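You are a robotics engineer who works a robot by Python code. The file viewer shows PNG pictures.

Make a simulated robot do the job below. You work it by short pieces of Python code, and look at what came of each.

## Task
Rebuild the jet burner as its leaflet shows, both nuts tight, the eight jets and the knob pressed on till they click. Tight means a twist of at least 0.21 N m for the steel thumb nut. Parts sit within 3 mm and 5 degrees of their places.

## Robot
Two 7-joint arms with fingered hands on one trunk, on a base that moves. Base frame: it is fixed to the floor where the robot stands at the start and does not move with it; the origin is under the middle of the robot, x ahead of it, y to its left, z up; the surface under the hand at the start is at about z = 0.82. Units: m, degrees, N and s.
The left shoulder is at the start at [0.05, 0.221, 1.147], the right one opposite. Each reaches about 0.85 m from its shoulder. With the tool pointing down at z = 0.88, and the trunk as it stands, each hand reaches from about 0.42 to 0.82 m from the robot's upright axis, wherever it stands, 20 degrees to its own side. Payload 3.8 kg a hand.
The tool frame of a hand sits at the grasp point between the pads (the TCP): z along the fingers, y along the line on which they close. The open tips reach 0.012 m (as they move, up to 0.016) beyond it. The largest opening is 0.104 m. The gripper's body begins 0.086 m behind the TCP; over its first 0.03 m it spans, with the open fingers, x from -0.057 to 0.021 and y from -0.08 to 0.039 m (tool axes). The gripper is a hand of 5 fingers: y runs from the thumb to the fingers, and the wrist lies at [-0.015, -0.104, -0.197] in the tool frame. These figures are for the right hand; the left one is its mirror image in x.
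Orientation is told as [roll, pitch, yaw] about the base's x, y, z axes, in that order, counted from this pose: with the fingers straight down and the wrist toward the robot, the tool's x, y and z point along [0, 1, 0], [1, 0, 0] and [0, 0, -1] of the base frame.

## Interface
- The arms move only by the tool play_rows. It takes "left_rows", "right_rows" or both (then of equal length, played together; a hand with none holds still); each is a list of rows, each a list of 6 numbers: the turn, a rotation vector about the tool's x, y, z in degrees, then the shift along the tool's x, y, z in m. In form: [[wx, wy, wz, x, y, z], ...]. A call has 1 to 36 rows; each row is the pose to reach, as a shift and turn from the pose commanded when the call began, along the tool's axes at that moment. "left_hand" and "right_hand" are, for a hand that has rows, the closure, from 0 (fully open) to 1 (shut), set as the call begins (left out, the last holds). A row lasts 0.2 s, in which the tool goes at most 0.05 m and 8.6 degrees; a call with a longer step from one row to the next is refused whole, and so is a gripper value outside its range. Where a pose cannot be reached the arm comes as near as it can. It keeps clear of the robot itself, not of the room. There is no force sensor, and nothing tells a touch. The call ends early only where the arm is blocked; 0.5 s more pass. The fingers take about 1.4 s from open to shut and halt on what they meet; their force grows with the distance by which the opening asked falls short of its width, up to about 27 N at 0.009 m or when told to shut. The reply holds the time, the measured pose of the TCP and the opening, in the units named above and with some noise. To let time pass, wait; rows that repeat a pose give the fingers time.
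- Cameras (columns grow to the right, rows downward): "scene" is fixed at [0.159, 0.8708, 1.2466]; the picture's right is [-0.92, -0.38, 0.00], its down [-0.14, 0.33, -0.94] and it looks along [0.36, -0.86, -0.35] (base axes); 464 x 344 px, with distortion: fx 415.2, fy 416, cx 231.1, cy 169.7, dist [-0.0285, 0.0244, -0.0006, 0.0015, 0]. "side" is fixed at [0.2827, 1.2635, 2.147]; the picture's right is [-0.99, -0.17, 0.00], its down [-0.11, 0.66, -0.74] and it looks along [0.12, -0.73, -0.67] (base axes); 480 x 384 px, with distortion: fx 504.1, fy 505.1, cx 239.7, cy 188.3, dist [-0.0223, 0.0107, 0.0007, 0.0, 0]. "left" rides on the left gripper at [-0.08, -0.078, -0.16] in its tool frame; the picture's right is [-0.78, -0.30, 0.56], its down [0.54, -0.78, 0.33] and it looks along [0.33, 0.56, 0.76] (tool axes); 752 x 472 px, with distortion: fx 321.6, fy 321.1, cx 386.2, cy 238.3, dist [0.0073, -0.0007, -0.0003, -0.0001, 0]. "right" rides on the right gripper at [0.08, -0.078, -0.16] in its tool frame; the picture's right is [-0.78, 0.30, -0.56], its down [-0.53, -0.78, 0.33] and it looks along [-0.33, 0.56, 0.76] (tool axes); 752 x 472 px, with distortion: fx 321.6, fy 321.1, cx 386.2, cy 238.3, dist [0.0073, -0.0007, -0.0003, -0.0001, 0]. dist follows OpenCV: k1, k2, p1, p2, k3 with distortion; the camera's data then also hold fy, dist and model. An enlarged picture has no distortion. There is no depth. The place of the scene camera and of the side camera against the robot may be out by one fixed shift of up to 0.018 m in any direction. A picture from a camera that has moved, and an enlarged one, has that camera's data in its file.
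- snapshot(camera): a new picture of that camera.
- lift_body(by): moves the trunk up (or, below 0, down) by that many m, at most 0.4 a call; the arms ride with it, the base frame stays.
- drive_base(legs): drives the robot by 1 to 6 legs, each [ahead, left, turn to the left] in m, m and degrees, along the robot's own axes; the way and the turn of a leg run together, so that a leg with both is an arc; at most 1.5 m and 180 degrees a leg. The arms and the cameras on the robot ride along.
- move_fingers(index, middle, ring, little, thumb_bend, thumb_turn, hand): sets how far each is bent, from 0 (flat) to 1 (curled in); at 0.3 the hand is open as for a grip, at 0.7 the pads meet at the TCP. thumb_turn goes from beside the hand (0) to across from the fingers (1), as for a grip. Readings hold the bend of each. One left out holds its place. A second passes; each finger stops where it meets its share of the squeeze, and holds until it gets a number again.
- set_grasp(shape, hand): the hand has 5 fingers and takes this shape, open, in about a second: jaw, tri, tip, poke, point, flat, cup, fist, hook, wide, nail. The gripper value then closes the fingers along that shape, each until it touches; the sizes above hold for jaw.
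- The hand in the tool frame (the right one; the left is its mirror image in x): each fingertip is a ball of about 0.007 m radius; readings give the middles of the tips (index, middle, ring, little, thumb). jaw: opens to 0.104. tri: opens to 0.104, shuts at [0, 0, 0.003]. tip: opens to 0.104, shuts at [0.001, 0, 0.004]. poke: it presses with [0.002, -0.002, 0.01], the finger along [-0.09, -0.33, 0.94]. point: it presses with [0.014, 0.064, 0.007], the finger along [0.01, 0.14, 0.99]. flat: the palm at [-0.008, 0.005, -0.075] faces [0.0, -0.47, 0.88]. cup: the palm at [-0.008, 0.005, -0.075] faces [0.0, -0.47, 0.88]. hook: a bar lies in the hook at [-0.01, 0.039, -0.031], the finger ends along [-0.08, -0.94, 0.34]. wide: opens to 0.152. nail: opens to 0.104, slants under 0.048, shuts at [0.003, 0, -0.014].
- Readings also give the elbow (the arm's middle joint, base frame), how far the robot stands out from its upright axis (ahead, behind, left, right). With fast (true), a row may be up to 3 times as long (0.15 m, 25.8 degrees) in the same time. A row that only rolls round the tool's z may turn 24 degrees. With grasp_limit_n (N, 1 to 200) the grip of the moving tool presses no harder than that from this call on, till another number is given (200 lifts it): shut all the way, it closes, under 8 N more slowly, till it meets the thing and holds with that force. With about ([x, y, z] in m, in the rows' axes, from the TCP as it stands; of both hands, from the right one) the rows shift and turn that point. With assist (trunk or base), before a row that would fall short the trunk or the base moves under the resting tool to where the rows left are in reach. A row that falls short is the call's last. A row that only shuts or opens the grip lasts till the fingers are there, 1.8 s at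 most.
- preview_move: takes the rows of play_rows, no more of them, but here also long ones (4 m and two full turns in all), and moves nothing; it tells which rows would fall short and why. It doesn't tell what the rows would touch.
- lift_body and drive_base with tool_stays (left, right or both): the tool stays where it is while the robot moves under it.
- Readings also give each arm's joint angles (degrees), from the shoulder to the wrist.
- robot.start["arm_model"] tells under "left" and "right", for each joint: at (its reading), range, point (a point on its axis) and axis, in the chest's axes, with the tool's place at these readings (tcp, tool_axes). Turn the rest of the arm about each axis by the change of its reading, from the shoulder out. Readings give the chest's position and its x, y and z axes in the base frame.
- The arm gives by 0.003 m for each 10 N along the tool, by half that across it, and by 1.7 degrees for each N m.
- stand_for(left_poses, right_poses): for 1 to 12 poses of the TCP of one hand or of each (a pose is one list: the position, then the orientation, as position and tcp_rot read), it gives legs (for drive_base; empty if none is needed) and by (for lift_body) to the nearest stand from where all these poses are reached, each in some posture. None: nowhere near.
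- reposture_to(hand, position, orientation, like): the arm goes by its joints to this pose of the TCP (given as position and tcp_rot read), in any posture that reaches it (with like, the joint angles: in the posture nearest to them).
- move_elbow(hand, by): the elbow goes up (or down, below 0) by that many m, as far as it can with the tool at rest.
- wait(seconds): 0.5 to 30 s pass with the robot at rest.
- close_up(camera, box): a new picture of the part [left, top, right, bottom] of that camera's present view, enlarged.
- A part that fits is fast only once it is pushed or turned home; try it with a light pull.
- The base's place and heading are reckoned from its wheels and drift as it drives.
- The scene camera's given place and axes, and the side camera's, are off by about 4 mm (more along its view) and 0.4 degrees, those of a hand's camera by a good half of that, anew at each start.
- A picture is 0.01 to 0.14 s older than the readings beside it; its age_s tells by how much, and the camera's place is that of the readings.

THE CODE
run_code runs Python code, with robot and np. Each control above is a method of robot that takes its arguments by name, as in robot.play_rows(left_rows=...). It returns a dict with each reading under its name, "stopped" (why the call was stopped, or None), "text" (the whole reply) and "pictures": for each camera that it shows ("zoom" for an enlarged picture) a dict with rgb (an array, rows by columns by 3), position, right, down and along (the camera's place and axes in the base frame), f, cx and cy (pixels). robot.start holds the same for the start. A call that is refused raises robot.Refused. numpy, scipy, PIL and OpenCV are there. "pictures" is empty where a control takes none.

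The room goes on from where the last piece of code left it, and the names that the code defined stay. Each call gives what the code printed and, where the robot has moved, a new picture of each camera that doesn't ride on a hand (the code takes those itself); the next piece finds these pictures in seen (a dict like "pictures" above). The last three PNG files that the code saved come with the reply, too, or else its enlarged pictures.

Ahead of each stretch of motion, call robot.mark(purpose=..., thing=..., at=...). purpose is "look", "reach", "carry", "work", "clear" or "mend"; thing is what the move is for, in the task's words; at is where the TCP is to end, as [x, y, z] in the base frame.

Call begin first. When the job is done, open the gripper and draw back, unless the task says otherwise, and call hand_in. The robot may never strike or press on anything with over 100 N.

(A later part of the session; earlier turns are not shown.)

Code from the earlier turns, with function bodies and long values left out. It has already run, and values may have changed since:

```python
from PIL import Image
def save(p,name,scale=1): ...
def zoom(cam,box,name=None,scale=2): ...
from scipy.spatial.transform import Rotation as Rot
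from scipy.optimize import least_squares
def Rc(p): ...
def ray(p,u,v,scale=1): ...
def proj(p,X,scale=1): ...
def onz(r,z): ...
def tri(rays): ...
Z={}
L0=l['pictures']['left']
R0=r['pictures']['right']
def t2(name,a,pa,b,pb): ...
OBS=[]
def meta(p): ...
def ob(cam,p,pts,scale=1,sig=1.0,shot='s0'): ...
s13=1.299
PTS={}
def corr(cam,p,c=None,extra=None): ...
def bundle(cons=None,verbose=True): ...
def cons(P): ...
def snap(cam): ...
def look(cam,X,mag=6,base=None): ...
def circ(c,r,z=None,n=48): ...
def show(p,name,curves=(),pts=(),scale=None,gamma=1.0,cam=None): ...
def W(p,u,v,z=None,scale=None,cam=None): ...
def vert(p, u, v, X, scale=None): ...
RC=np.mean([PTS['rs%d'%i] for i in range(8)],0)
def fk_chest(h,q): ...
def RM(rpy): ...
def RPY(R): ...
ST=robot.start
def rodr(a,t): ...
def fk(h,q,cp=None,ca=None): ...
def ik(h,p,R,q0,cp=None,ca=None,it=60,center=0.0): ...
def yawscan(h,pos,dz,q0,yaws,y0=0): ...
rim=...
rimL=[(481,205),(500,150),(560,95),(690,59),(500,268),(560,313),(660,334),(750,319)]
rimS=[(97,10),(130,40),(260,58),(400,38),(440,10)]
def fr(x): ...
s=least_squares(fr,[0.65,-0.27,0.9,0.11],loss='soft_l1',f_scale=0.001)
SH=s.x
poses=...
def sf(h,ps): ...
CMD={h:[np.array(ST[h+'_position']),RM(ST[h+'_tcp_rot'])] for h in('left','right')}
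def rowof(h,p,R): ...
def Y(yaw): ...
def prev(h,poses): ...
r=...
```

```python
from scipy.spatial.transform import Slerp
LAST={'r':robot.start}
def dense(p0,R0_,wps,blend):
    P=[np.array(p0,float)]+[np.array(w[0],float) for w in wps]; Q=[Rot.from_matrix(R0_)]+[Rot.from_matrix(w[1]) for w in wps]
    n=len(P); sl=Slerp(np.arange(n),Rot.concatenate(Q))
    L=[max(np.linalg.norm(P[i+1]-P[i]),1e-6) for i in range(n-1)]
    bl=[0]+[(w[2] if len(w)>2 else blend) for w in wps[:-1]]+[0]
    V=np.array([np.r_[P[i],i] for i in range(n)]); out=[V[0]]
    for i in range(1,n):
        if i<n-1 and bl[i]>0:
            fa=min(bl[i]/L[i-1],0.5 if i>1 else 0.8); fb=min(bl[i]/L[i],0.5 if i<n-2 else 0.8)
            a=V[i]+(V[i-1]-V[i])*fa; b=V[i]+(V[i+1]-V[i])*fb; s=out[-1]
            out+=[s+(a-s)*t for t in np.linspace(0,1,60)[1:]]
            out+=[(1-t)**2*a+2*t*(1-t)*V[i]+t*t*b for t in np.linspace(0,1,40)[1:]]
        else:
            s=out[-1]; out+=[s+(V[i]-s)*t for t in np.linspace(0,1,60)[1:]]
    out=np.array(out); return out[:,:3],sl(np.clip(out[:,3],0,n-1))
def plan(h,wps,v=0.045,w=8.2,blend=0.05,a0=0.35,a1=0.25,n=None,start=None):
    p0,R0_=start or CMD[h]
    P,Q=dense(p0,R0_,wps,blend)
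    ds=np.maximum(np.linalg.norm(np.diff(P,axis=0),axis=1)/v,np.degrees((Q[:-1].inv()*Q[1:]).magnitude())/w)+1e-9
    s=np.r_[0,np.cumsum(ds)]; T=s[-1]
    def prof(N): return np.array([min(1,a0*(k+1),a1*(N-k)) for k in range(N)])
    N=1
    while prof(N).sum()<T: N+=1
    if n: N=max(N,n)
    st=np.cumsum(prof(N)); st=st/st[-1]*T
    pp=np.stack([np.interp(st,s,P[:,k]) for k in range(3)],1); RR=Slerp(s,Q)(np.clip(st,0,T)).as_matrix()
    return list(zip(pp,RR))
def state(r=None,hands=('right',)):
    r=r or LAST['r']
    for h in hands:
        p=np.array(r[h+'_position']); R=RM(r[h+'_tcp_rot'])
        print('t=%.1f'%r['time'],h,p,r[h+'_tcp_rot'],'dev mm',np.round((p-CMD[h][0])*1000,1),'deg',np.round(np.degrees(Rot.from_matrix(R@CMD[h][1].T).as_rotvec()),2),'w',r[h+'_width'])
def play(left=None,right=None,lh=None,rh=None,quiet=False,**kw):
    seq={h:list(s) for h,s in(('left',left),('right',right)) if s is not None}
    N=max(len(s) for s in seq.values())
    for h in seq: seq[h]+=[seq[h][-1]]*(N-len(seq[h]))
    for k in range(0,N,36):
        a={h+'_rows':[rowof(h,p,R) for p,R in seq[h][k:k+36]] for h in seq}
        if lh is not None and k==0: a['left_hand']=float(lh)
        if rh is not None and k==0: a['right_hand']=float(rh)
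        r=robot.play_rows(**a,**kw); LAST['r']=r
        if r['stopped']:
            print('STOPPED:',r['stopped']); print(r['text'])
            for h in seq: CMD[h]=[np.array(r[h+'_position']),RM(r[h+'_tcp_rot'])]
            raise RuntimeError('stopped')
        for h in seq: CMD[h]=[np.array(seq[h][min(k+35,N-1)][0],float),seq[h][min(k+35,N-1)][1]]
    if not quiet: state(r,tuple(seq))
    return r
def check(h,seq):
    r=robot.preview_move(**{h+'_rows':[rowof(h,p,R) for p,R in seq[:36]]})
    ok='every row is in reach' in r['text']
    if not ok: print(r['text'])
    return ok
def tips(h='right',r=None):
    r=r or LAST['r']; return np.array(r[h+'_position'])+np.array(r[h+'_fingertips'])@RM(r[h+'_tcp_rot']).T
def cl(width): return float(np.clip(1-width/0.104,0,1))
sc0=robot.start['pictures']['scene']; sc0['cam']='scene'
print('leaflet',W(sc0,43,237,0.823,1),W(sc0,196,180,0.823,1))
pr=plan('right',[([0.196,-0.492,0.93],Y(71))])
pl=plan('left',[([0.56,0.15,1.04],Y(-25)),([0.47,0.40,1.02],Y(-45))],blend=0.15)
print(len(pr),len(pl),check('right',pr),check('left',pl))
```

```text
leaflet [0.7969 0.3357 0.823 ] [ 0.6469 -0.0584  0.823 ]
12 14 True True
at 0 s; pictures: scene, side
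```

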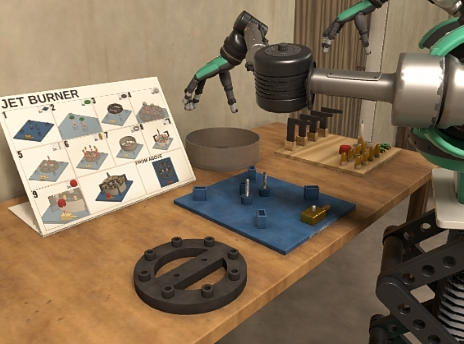

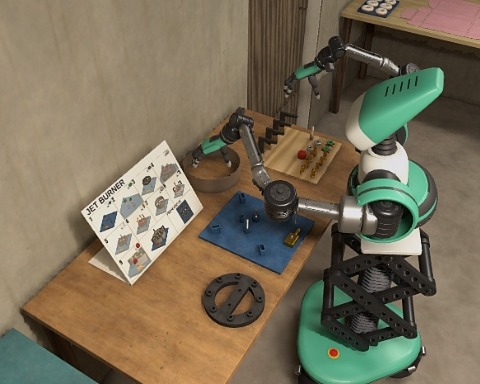

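```python
robot.mark(purpose='reach',thing='first green washer',at=[0.203,-0.469,0.85])
r=robot.set_grasp(shape='tri',hand='right'); print(r['right_bend'],r['right_fingertips'])
pr=plan('right',[([0.24,-0.45,1.0],Y(50)),([0.203,-0.47,0.92],Y(71))],n=14)
print(check('right',pr))
r=play(left=pl,right=pr,rh=cl(0.040))
print(r['text'])
R1=snap('right'); R1['cam']='right'; save(R1,'a.png')
L1=snap('left'); L1['cam']='left'; save(L1,'b.png')
H1=look('scene',np.array(r['right_position'])+[0,0,0.02],mag=4); show(H1,'c.png',gamma=0.7)
```

```text
[0.31, 0.3, 0.92, 0.92, 0.3, 0.97] [[0.009, 0.0585, 0.0022], [-0.0096, 0.0586, 0.004], [-0.0251, -0.008, -0.0508], [-0.037, -0.0085, -0.0551], [0.0001, -0.0585, 0.0022]]
True
t=4.2 left [0.4717 0.3996 1.0185] [0.2, -0.2, -45.2] dev mm [ 1.7 -0.4 -1.5] deg [-0.   -0.28 -0.2 ] w 0.1036
t=4.2 right [ 0.2025 -0.4701  0.9196] [-0.2, 0.1, 70.9] dev mm [-0.5 -0.1 -0.4] deg [-0.16 -0.16 -0.1 ] w 0.0398
time: 4.2
left_position: [0.4717, 0.3996, 1.0185]
left_tcp_rot: [0.2, -0.2, -45.2]
left_width: 0.1036
left_shape: jaw
left_bend: [0.3, 0.3, 0.3, 0.3, 0.3, 0.97]
left_fingertips: [[-0.0062, 0.0581, 0.0024], [0.0115, 0.059, 0.004], [0.0282, 0.0601, -0.0002], [0.0422, 0.0571, -0.0191], [0.0004, -0.0591, 0.0024]]
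left_joint angles: [74.0, 88.6, -54.4, 98.7, 112.7, -70.9, -36.6]
left_elbow: [0.0842, 0.5114, 1.1506]
right_position: [0.2025, -0.4701, 0.9196]
right_tcp_rot: [-0.2, 0.1, 70.9]
right_width: 0.0398
right_shape: tri
right_bend: [0.55, 0.54, 0.95, 0.96, 0.55, 1.0]
right_fingertips: [[0.0093, 0.0275, 0.0039], [-0.0086, 0.027, 0.0041], [-0.025, -0.008, -0.0554], [-0.036, -0.0076, -0.0622], [0.0001, -0.0277, 0.0034]]
right_joint angles: [101.8, 132.7, -96.6, 116.6, 123.1, -86.0, -88.9]
right_elbow: [-0.1233, -0.4578, 1.1317]
left joints allow a turn about the tool's z of: [70.0, -120.0]
right joints allow a turn about the tool's z of: [40.0, -110.0]
trunk travel left (down, up): [-0.225, 0.231]
robot x, y, heading: [0.0, -0.0013, -0.0]
stands out: [0.552, 0.316, 0.568, 0.633]
chest position: [0.0112, -0.0003, 1.152]
chest axes: [[0.99, 0.0, -0.1407], [0.0, 1.0, -0.0001], [0.1407, 0.0001, 0.99]]
at 4 s; pictures: scene, side, a.png, b.png, c.png
```

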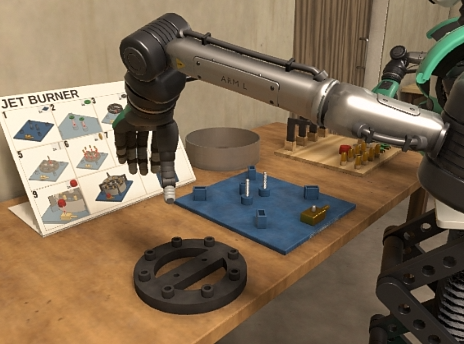

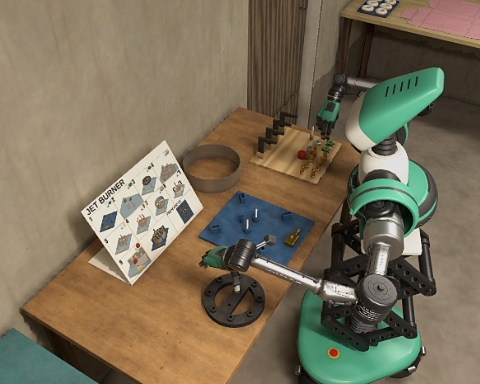

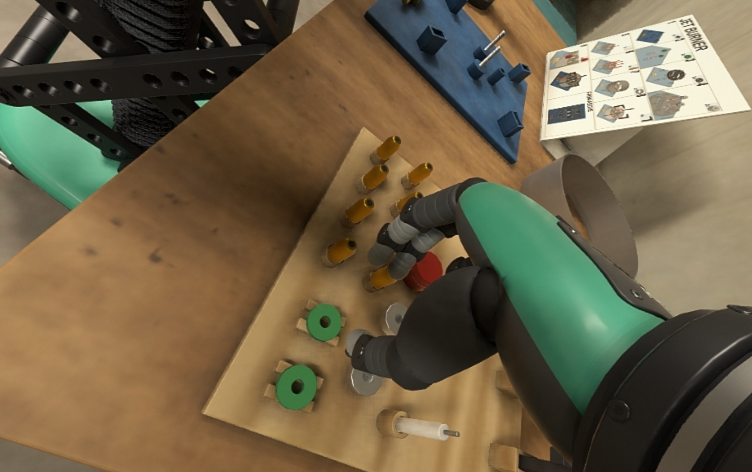

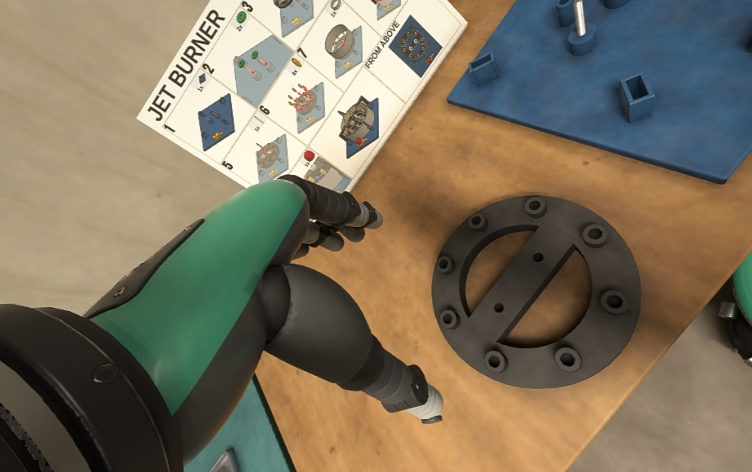

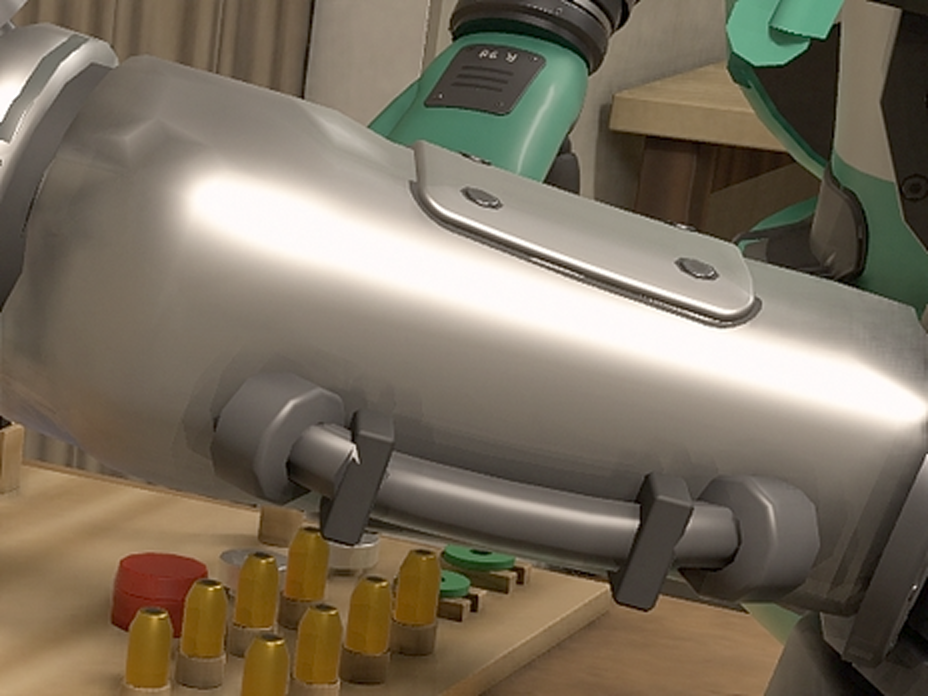

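```python
Q1=look('right',(PTS['w1']+PTS['w2'])/2,mag=3.2,base=R1); show(Q1,'a.png',curves=[circ(PTS['w1'],0.014),circ(PTS['w2'],0.014),circ(PTS['n1'],0.015),circ(PTS['n2'],0.015)])
H2=look('side',np.array(r['right_position'])+[0,0,0.0],mag=6); show(H2,'b.png',gamma=0.7,pts=tips())
Q2=look('right',np.array(r['right_position'])+[0.01,0.02,0.01],mag=2.2,base=R1); show(Q2,'c.png',pts=tips(),gamma=0.7)
```

```text
at 4 s; pictures: a.png, b.png, c.png
```

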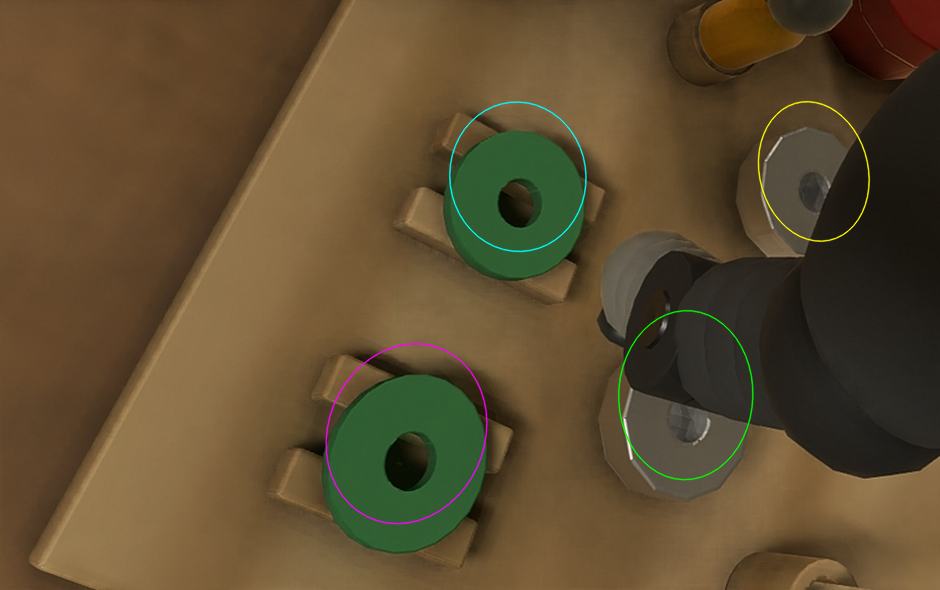

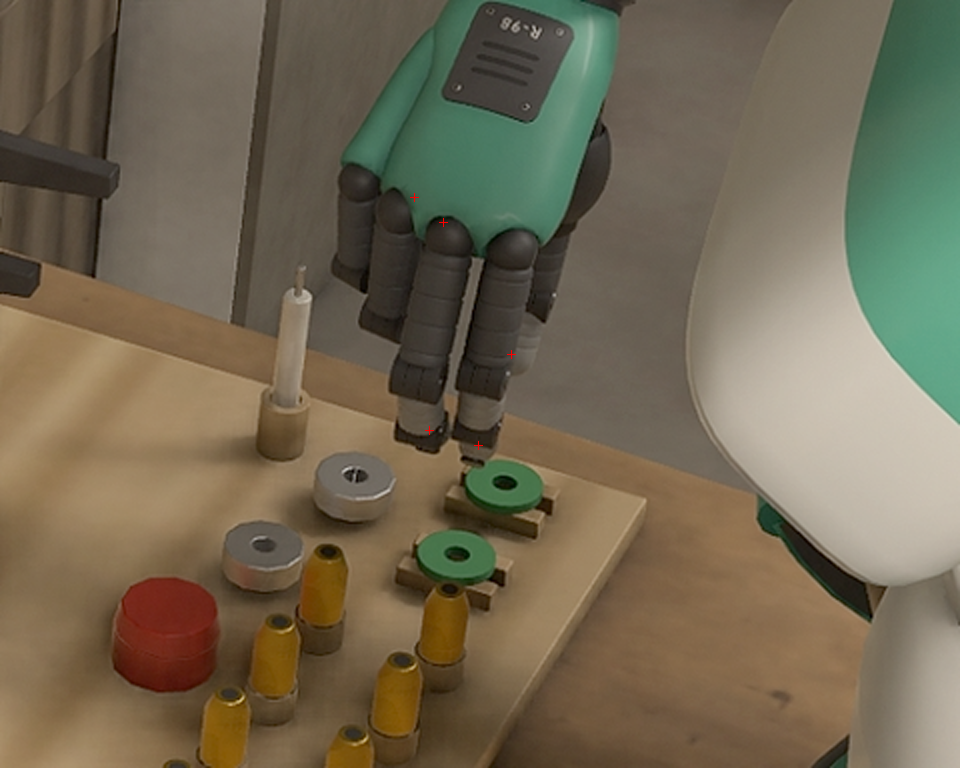

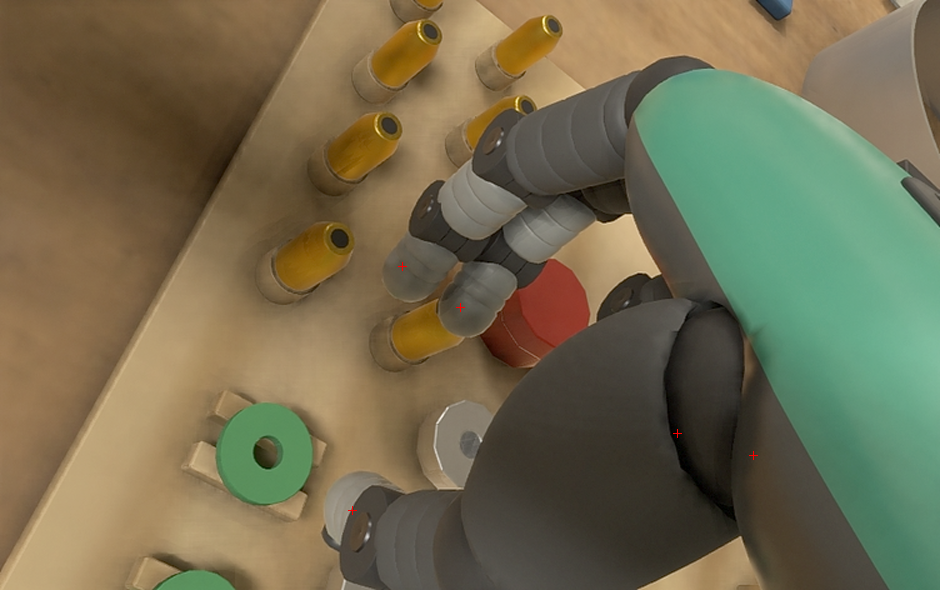

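```python
Q3=look('right',PTS['j1']+[0.02,-0.01,0],mag=3.2,base=R1); show(Q3,'a.png')
Q4=look('right',PTS['studR']+[0.0,-0.03,-0.03],mag=4,base=R1); show(Q4,'b.png')
Q5=look('left',RC,mag=2.3,base=L1); show(Q5,'c.png',gamma=0.7)
```

```text
at 4 s; pictures: a.png, b.png, c.png
```

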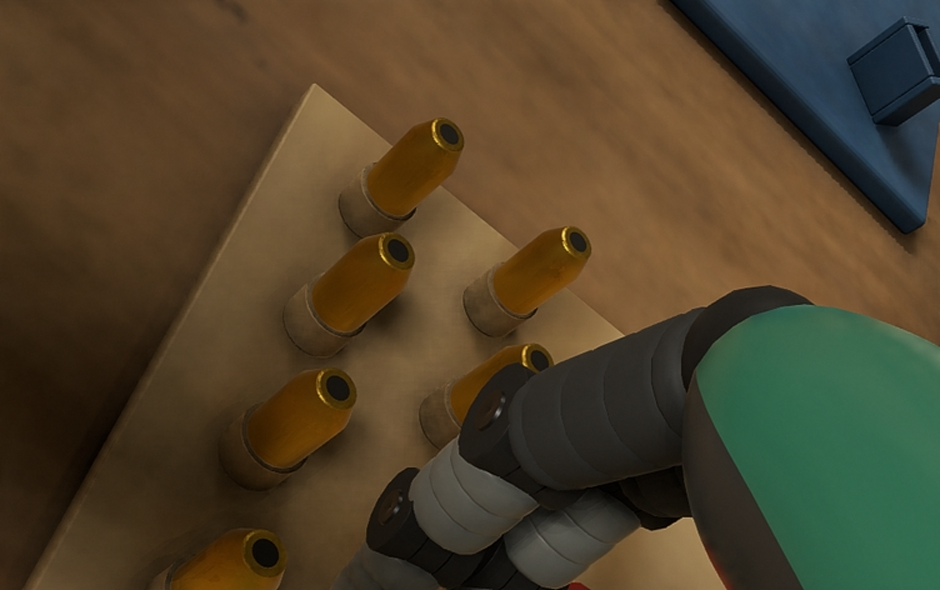

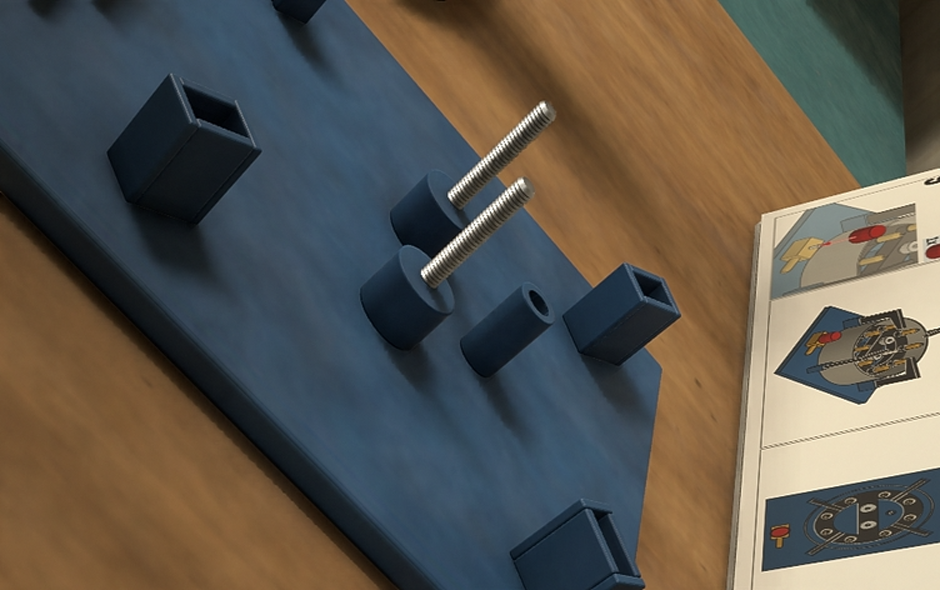

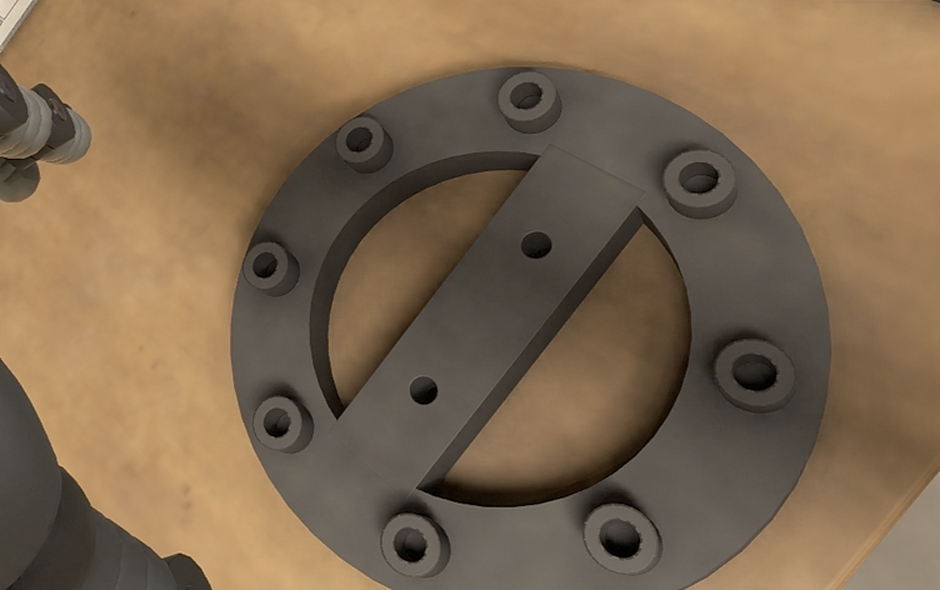

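```python
Q6=look('left',PTS['kNL']+[0.06,0,-0.02],mag=2.3,base=L1); show(Q6,'a.png',gamma=0.8)
Q7=look('right',PTS['igtip']+[0.0,0,-0.04],mag=4,base=R1); show(Q7,'b.png')
Q8=look('right',tips()[[0,1,4]].mean(0),mag=3,base=R1); show(Q8,'c.png',gamma=0.8)
```

```text
at 4 s; pictures: a.png, b.png, c.png
```

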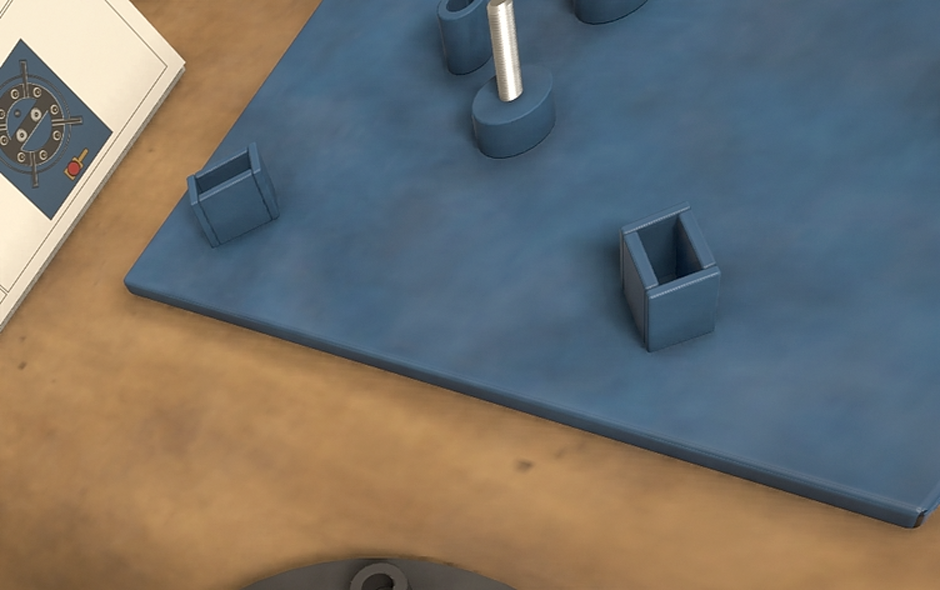

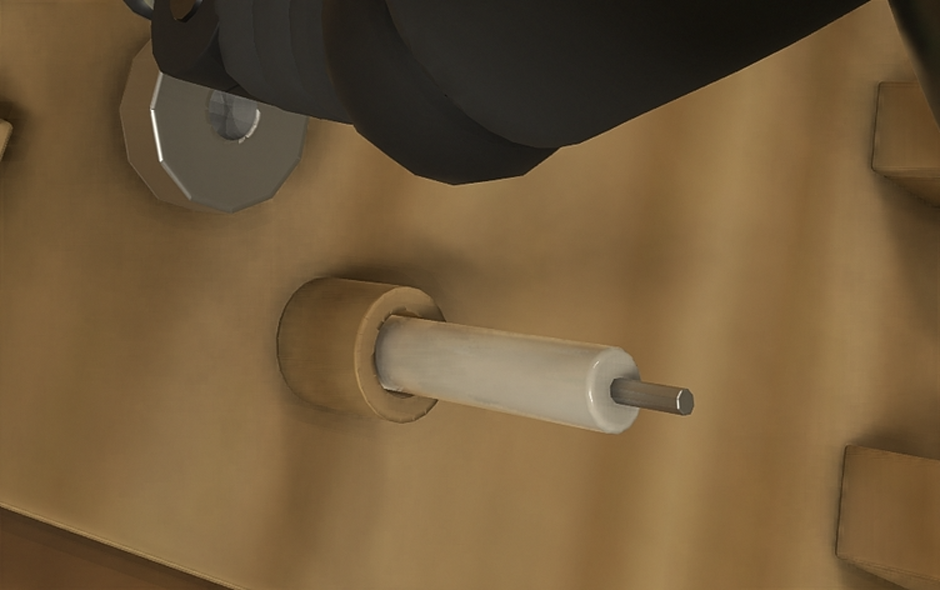

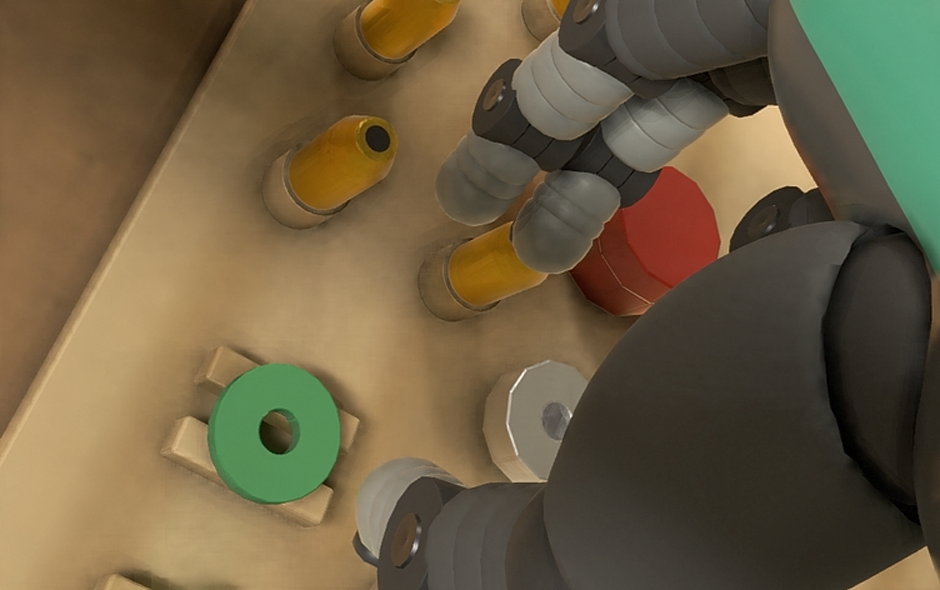

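```python
ob('right',Q1,dict(w1=(520,202),w2=(411,461),n1=(817,194),n2=(689,419),tNR=(36,563)),1.25,1.0,'s1')
ob('right',Q3,dict(j0=(449,134),j1=(398,251),j2=(338,388),j3=(265,553),j4=(577,241),j5=(539,359),tNL=(314,84)),1.25,1.0,'s1')
ob('right',Q4,dict(studL=(549,108),studR=(528,185),ign=(538,302),kNR=(216,111),kFL=(653,290),kFR=(613,546)),1.25,1.5,'s1')
ob('right',Q7,dict(igtip=(685,402)),1.25,1.5,'s1')
ob('left',Q5,dict(rh1=(536,245),rh2=(424,390),rs0=(526,95),rs1=(360,140),rs2=(265,264),rs3=(277,423),rs4=(410,544),rs5=(620,538),rs6=(755,372),rs7=(700,177)),1.25,1.0,'s1')
ob('left',Q6,dict(kNL=(670,247),kFL=(224,172),cFL=(125,281),cNL=(919,512)),1.25,1.5,'s1')
P=bundle(cons)
for n in P: print(n,P[n])
print(proj(corr('right',Q8),tips()[[0,1,4]],1.25))
```

```text
scene [2.7358 5.8514 3.8299] [ 0.1016  0.1369 -0.1557]
side [-1.0138 10.0156  5.3494] [0.0007 0.092  0.2061]
left [-0.7863 -0.3461  2.0109] [ 0.0642 -0.1669 -0.1174]
right [1.2937 0.0661 0.0024] [ 0.3345  0.5413 -0.1849]
rms 0.3193604191626896
cFL [0.6307 0.0986 0.832 ]
cFR [ 0.5326 -0.1602  0.832 ]
cNL [0.3257 0.2147 0.832 ]
cNR [ 0.2266 -0.0437  0.832 ]
ign [0.4904 0.004  0.862 ]
igtip [ 0.272  -0.5421  0.914 ]
j0 [ 0.2521 -0.2884  0.8729]
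j1 [ 0.2379 -0.3311  0.8728]
j2 [ 0.2237 -0.3736  0.8729]
j3 [ 0.2093 -0.4163  0.8729]
j4 [ 0.2947 -0.3025  0.8729]
j5 [ 0.2803 -0.345   0.8731]
j6 [ 0.2661 -0.3878  0.8729]
j7 [ 0.2518 -0.4305  0.8729]
kFL [0.5729 0.0728 0.8639]
kFR [ 0.5064 -0.1025  0.8638]
kNL [0.3976 0.1397 0.8638]
kNR [ 0.3311 -0.0345  0.8633]
knob [ 0.3046 -0.4094  0.8584]
n1 [ 0.2743 -0.4628  0.8496]
n2 [ 0.2444 -0.5095  0.8495]
rh1 [0.4452 0.3137 0.8423]
rh2 [0.468  0.3734 0.8422]
rs0 [0.4588 0.2635 0.8541]
rs1 [0.5143 0.289  0.8542]
rs2 [0.5364 0.3456 0.8542]
rs3 [0.5113 0.4016 0.8543]
rs4 [0.4543 0.4231 0.8542]
rs5 [0.3986 0.3982 0.8541]
rs6 [0.3767 0.3412 0.8541]
rs7 [0.4016 0.2853 0.8541]
spin [0.3033 0.0753 0.8679]
studL [0.4633 0.049  0.8936]
studR [ 0.4407 -0.0105  0.8934]
tFL [ 0.5169 -0.3462  0.833 ]
tNL [ 0.2336 -0.2512  0.833 ]
tNR [ 0.1388 -0.5337  0.8332]
w1 [ 0.2062 -0.4727  0.8461]
w2 [ 0.1911 -0.5181  0.8463]
[[454.5424 182.5758]
 [533.4618 238.6406]
 [385.6923 516.8674]]
at 4 s; pictures: none, as the robot has not moved
```

```python
ps=[]
for i in range(6):
    s=robot.snapshot(camera='right'); p=s['pictures']['right']; ps.append(p)
    print(p['position'],p['along'],p['right'],s.get('right_position'),p['age_s'])
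for q in (R1,Q1,Q3,Q4,Q7,Q8): print(q['position'],q['along'],q['right'],q['f'],q['cx'],q['cy'])
print(s['text'])
r=LAST['r']; Rt=RM(r['right_tcp_rot'])
print('cam in tool',Rt.T@(R1['position']-np.array(r['right_position'])),Rc(R1)@Rt)
Rt=RM(ST['right_tcp_rot']); print('cam in tool',Rt.T@(R0['position']-np.array(ST['right_position'])),Rc(R0)@Rt)
for h in('left','right'):
    p,R,_,_=fk(h,r[h+'_joint angles']); print(h,p,RPY(R),r[h+'_position'],r[h+'_tcp_rot'])
```

```text
[ 0.1025 -0.517   1.0781] [ 0.4999  0.415  -0.7601] [0.8283 0.0276 0.5597] None 0.015
[ 0.1025 -0.517   1.0781] [ 0.4999  0.415  -0.7601] [0.8283 0.0276 0.5597] None 0.015
[ 0.1025 -0.517   1.0781] [ 0.4999  0.415  -0.7601] [0.8283 0.0276 0.5597] None 0.015
[ 0.1025 -0.517   1.0781] [ 0.4999  0.415  -0.7601] [0.8283 0.0276 0.5597] None 0.015
[ 0.1025 -0.517   1.0781] [ 0.4999  0.415  -0.7601] [0.8283 0.0276 0.5597] None 0.015
[ 0.1025 -0.517   1.0781] [ 0.4999  0.415  -0.7601] [0.8283 0.0276 0.5597] None 0.015
[ 0.1025 -0.517   1.0781] [ 0.4999  0.415  -0.7601] [0.8283 0.0276 0.5597] 321.6 386.2 238.3
[ 0.1025 -0.517   1.0781] [ 0.4999  0.415  -0.7601] [0.8283 0.0276 0.5597] 1025.6 610.1 -104.5
[ 0.1025 -0.517   1.0781] [ 0.4999  0.415  -0.7601] [0.8283 0.0276 0.5597] 1030.3 323.7 423.9
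[ 0.1025 -0.517   1.0781] [ 0.4999  0.415  -0.7601] [0.8283 0.0276 0.5597] 1288.7 -34.7 912.4
[ 0.1025 -0.517   1.0781] [ 0.4999  0.415  -0.7601] [0.8283 0.0276 0.5597] 1288.5 260.8 -463.6
[ 0.1025 -0.517   1.0781] [ 0.4999  0.415  -0.7601] [0.8283 0.0276 0.5597] 965.0 406.4 93.9
taken
cam in tool [ 0.0786 -0.0773 -0.1586] [[-0.7756  0.2961 -0.5575]
 [-0.5357 -0.7759  0.3332]
 [-0.3339  0.5571  0.7604]]
cam in tool [ 0.0821 -0.0766 -0.1597] [[-0.7767  0.2959 -0.5561]
 [-0.5343 -0.777   0.3328]
 [-0.3336  0.5556  0.7616]]
left [0.4715 0.4003 1.0184] [  0.0778  -0.1971 -45.1031] [0.4717, 0.3996, 1.0185] [0.2, -0.2, -45.2]
right [ 0.2028 -0.4705  0.9192] [-0.1969 -0.06   70.8241] [0.2025, -0.4701, 0.9196] [-0.2, 0.1, 70.9]
at 4 s; pictures: none, as the robot has not moved
```

```python
SHOT={('right','s0'):ST,('left','s0'):ST,('right','s1'):LAST['r'],('left','s1'):LAST['r']}
for (h,s),pic in {('left','s0'):L0,('left','s1'):L1,('right','s0'):R0,('right','s1'):R1}.items():
    r=SHOT[h,s]; Rt=RM(r[h+'_tcp_rot']); print(h,s,Rt.T@(pic['position']-np.array(r[h+'_position'])))
MNT={'right':(np.array([0.08,-0.078,-0.16]),(Rc(R1)@RM(LAST['r']['right_tcp_rot'])+Rc(R0)@RM(ST['right_tcp_rot']))/2),
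     'left':(np.array([-0.08,-0.078,-0.16]),(Rc(L1)@RM(LAST['r']['left_tcp_rot'])+Rc(L0)@RM(ST['left_tcp_rot']))/2)}
for h in MNT:
    u,s_,vt=np.linalg.svd(MNT[h][1]); MNT[h]=(MNT[h][0],u@vt); print(h,MNT[h][1])
OBS_A=[dict(o,p=dict(o['p'])) for o in OBS]
for o in OBS:
    if o['cam'] in MNT:
        h=o['cam']; r=SHOT[h,o['shot']]; Rt=Rc(o['p']).T@MNT[h][1]
        o['p']['position']=np.array(r[h+'_position'])+Rt@MNT[h][0]
P=bundle(cons)
for n in ['w1','w2','n1','j0','studL','studR','rh1']: print(n,P[n])
q=dict(Q8); q['position']=np.array(LAST['r']['right_position'])+Rc(Q8).T@MNT['right'][1]@MNT['right'][0]
print(proj(corr('right',q),tips()[[0,1,4]],1.25))
```

```text
left s0 [-0.0804 -0.078  -0.1591]
left s1 [-0.0806 -0.0793 -0.1597]
right s0 [ 0.0821 -0.0766 -0.1597]
right s1 [ 0.0786 -0.0773 -0.1586]
right [[-0.7761  0.296  -0.5568]
 [-0.535  -0.7764  0.333 ]
 [-0.3337  0.5563  0.761 ]]
left [[-0.7772 -0.2962  0.5551]
 [ 0.5337 -0.7776  0.3324]
 [ 0.3332  0.5546  0.7625]]
scene [2.7925 5.8255 4.3559] [ 0.0765  0.1773 -0.2513]
side [-0.1619 10.4037  6.4397] [-0.0172  0.1132  0.1165]
left [ 0.5047 -0.3253  0.6607] [ 0.0922 -0.0309 -0.0956]
right [ 0.8381  0.2034 -0.2128] [ 0.2465  0.4834 -0.0671]
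rms 0.33222886183075484
w1 [ 0.2038 -0.4736  0.8471]
w2 [ 0.1886 -0.519   0.8473]
n1 [ 0.2719 -0.4637  0.8504]
j0 [ 0.25   -0.2896  0.8737]
studL [0.462  0.0475 0.8939]
studR [ 0.4392 -0.0119  0.8937]
rh1 [0.4442 0.3127 0.8426]
[[462.9847 182.6074]
 [541.0205 237.8927]
 [396.8243 513.1006]]
at 4 s; pictures: none, as the robot has not moved
```

```python
tl=tips('left')
F1=look('scene',tl[:4].mean(0)*0.6+0.4*tl[4],mag=5); show(F1,'a.png',pts=tl,gamma=0.7)
def fixpos(p,h,r):
    q=dict(p); q['position']=np.array(r[h+'_position'])+Rc(p).T@MNT[h][1]@MNT[h][0]; return q
F2=fixpos(look('left',tl[0],mag=6,base=L1),'left',LAST['r']); F3=fixpos(look('left',tl[4],mag=6,base=L1),'left',LAST['r'])
def ballc(p,X,r=0.007):
    d=X-p['position']; d/=np.linalg.norm(d); a=np.cross(d,[0,0,1.]); a/=np.linalg.norm(a); b=np.cross(d,a); t=np.linspace(0,2*np.pi,40)
    return X+r*(np.outer(np.cos(t),a)+np.outer(np.sin(t),b))
a=show(F2,'b.png',curves=[ballc(F2,x) for x in tl[:3]],gamma=0.8); b=show(F3,'c.png',curves=[ballc(F3,tl[4])],gamma=0.8)
Image.fromarray(np.hstack([a[:,200:740],b[:,200:740]])).save('b.png')
tr=tips('right')
F4=fixpos(look('right',tr[:2].mean(0),mag=6,base=R1),'right',LAST['r']); F5=fixpos(look('right',tr[4],mag=6,base=R1),'right',LAST['r'])
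a=show(F4,'c.png',curves=[ballc(F4,x) for x in tr[:2]],gamma=0.8); b=show(F5,'c.png',curves=[ballc(F5,tr[4])],gamma=0.8)
Image.fromarray(np.hstack([a[:,200:740],b[:,200:740]])).save('c.png')
```

```text
at 4 s; pictures: a.png, b.png, c.png
```

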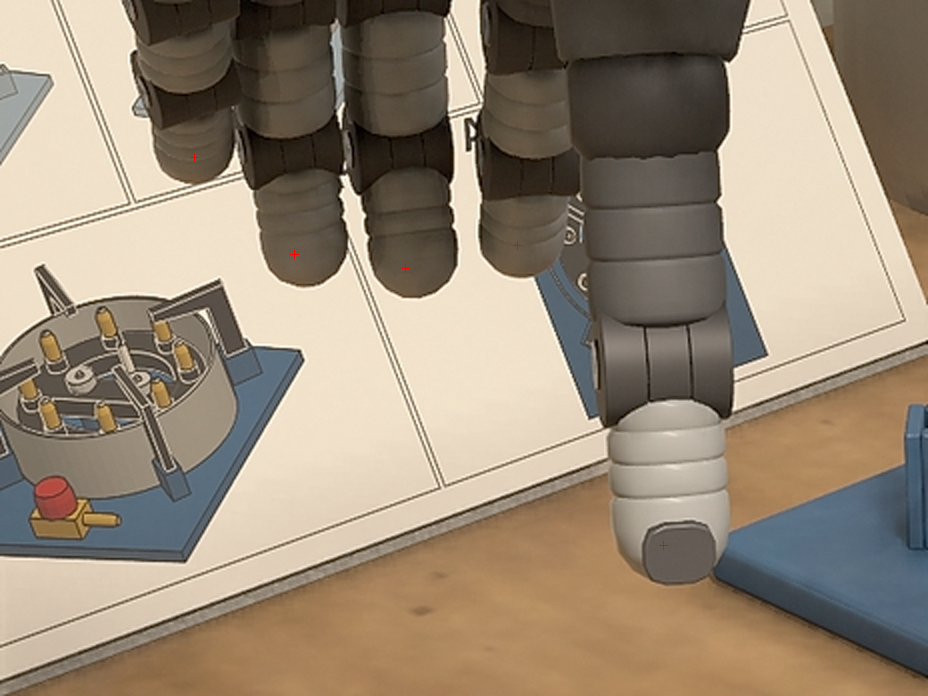

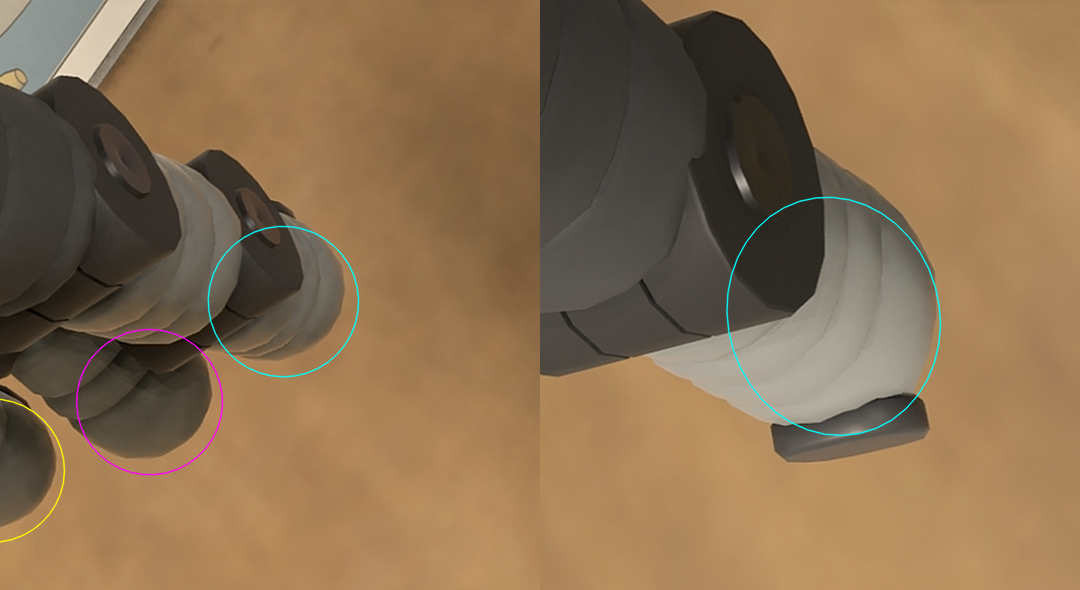

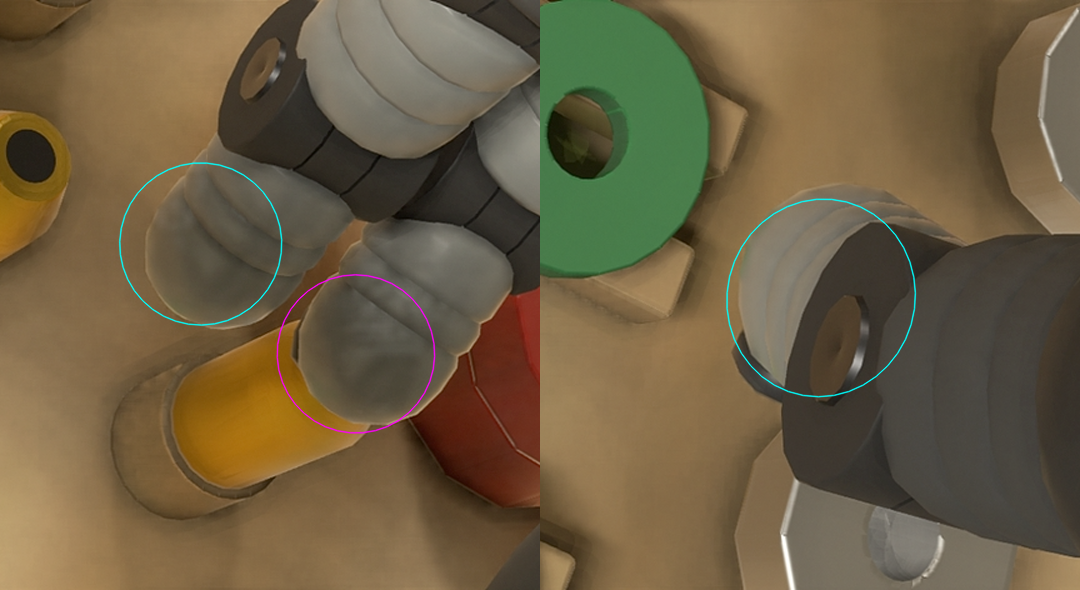

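```python
def toolray(p,u,v,h='right',scale=1.25):
    # ray in the tool frame, by the camera's mount alone
    q=dict(p); q['position']=MNT[h][0]; q['right'],q['down'],q['along']=MNT[h][1]
    return ray(corr(h,q),u,v,scale)
def onplane(r,k,val):
    o,d=r; return o+d*(val-o[k])/d[k]
print('idx DIP',onplane(toolray(Q8,495,94),0,0.0185),'PIP',onplane(toolray(Q8,585,10),0,0.021),'thumb IP',onplane(toolray(Q8,406,540),0,0.0095))
print('ring PIP?',onplane(toolray(Q8,762,220),0,-0.018))
print('thumb nail',onplane(toolray(F5,735-540+200,345),0,0.005),onplane(toolray(F5,765-540+200,395),0,0.005))
Q1f=fixpos(Q1,'right',LAST['r'])
ex=np.array([np.cos(np.radians(-18.6)),np.sin(np.radians(-18.6)),0]); ey=np.array([-ex[1],ex[0],0])
for uv in [(456,114),(447,149),(421,187),(411,222),(604,187),(578,262),(565,297)]:
    X=W(Q1f,*uv,0.843)-PTS['w1']; print(uv,round(X@ex,4),round(X@ey,4))
print('washer r',[np.round(np.linalg.norm((W(Q1f,*uv,PTS['w1'][2])-PTS['w1'])[:2]),4) for uv in [(522,131),(584,205),(517,277),(455,200)]])
print('j3 rel w1',(PTS['j3']-PTS['w1'])@np.array([ex,ey,[0,0,1]]).T, 'w2',(PTS['w2']-PTS['w1'])@np.array([ex,ey,[0,0,1]]).T)
# side camera: joints of index and middle, on their planes
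r=LAST['r']; Rt=RM(r['right_tcp_rot']); tp=np.array(r['right_position'])
Q9=fixpos(look('right',tp+Rt@np.array([0.0,-0.02,-0.03]),mag=2,base=R1),'right',r); show(Q9,'a.png',gamma=0.6)
```

```text
idx DIP [ 0.0185  0.0314 -0.0168] PIP [ 0.021   0.0336 -0.0422] thumb IP [ 0.0095 -0.0377 -0.0212]
ring PIP? [-0.018   0.0214 -0.0421]
thumb nail [ 0.005  -0.0335  0.004 ] [ 0.005  -0.0377 -0.0037]
(456, 114) -0.0177 0.0106
(447, 149) -0.0164 0.0037
(421, 187) -0.0178 -0.0049
(411, 222) -0.0166 -0.0114
(604, 187) 0.0169 0.012
(578, 262) 0.0175 -0.0038
(565, 297) 0.0176 -0.0109
washer r [np.float64(0.0136), np.float64(0.0137), np.float64(0.0138), np.float64(0.0131)]
j3 rel w1 [-0.0149  0.0545  0.0268] w2 [ 0.0001 -0.0479  0.0003]
at 4 s; pictures: a.png
```

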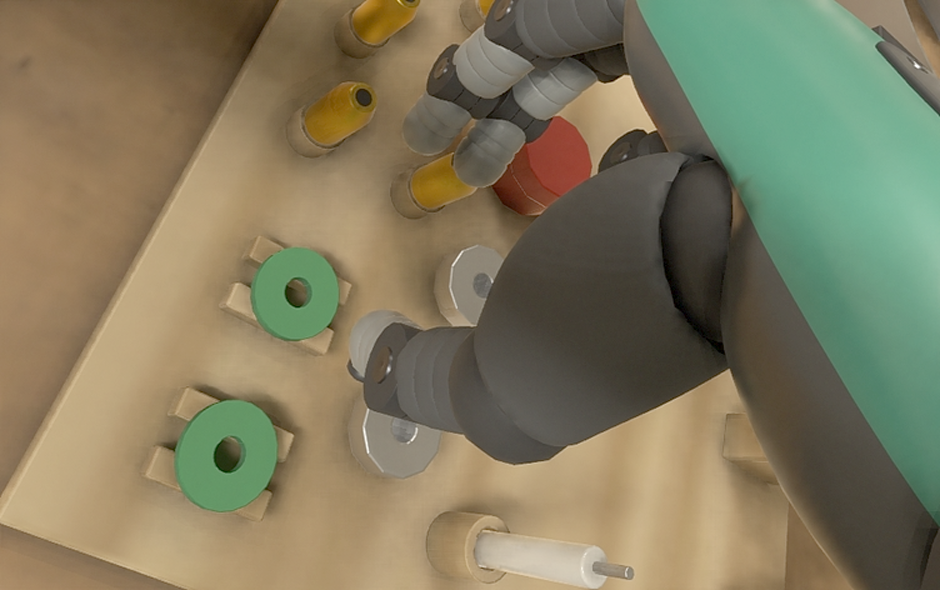

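```python
def hsnap(h='right'):
    p=snap(h); p['cam']=h; return fixpos(p,h,LAST['r'])
def hlook(X,mag=6,h='right',base=None):
    base=base or hsnap(h); return fixpos(look(h,X,mag,base),h,LAST['r'])
def tcp(h='right'): return np.array(LAST['r'][h+'_position'])
def trot(h='right'): return RM(LAST['r'][h+'_tcp_rot'])
up=np.array([0,0,1.])
R71=Y(71.4)
g=np.array([PTS['w2'][0],PTS['w2'][1],0.8498])-0.001*R71[:,1]
robot.mark(purpose='reach',thing='first green washer',at=list(map(float,g)))
seq=plan('right',[(g+0.035*up,R71),(g,R71)],v=0.02,blend=0.02)
print(check('right',seq))
r=play(right=seq,rh=cl(0.033)); print(r['right_fingertips'])
G1=hlook(g,mag=4); show(G1,'a.png',curves=[circ(PTS['w2'],0.0137)]+[ballc(G1,x) for x in tips()[[0,1,4]]],gamma=0.8)
G2=look('scene',g); show(G2,'b.png',gamma=0.7,pts=tips()[[0,1,4]])
G3=look('side',g); show(G3,'c.png',gamma=0.7,pts=tips()[[0,1,4]])
```

```text
True
t=6.1 right [ 0.1889 -0.5195  0.8501] [0.0, 0.1, 71.3] dev mm [0.6 0.4 0.3] deg [-0.09  0.03 -0.1 ] w 0.0315
[[0.0089, 0.0237, 0.0045], [-0.0085, 0.0231, 0.0043], [-0.0251, -0.0075, -0.0562], [-0.0368, -0.0075, -0.0621], [0.0001, -0.0242, 0.0031]]
at 6 s; pictures: scene, side, a.png, b.png, c.png
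```

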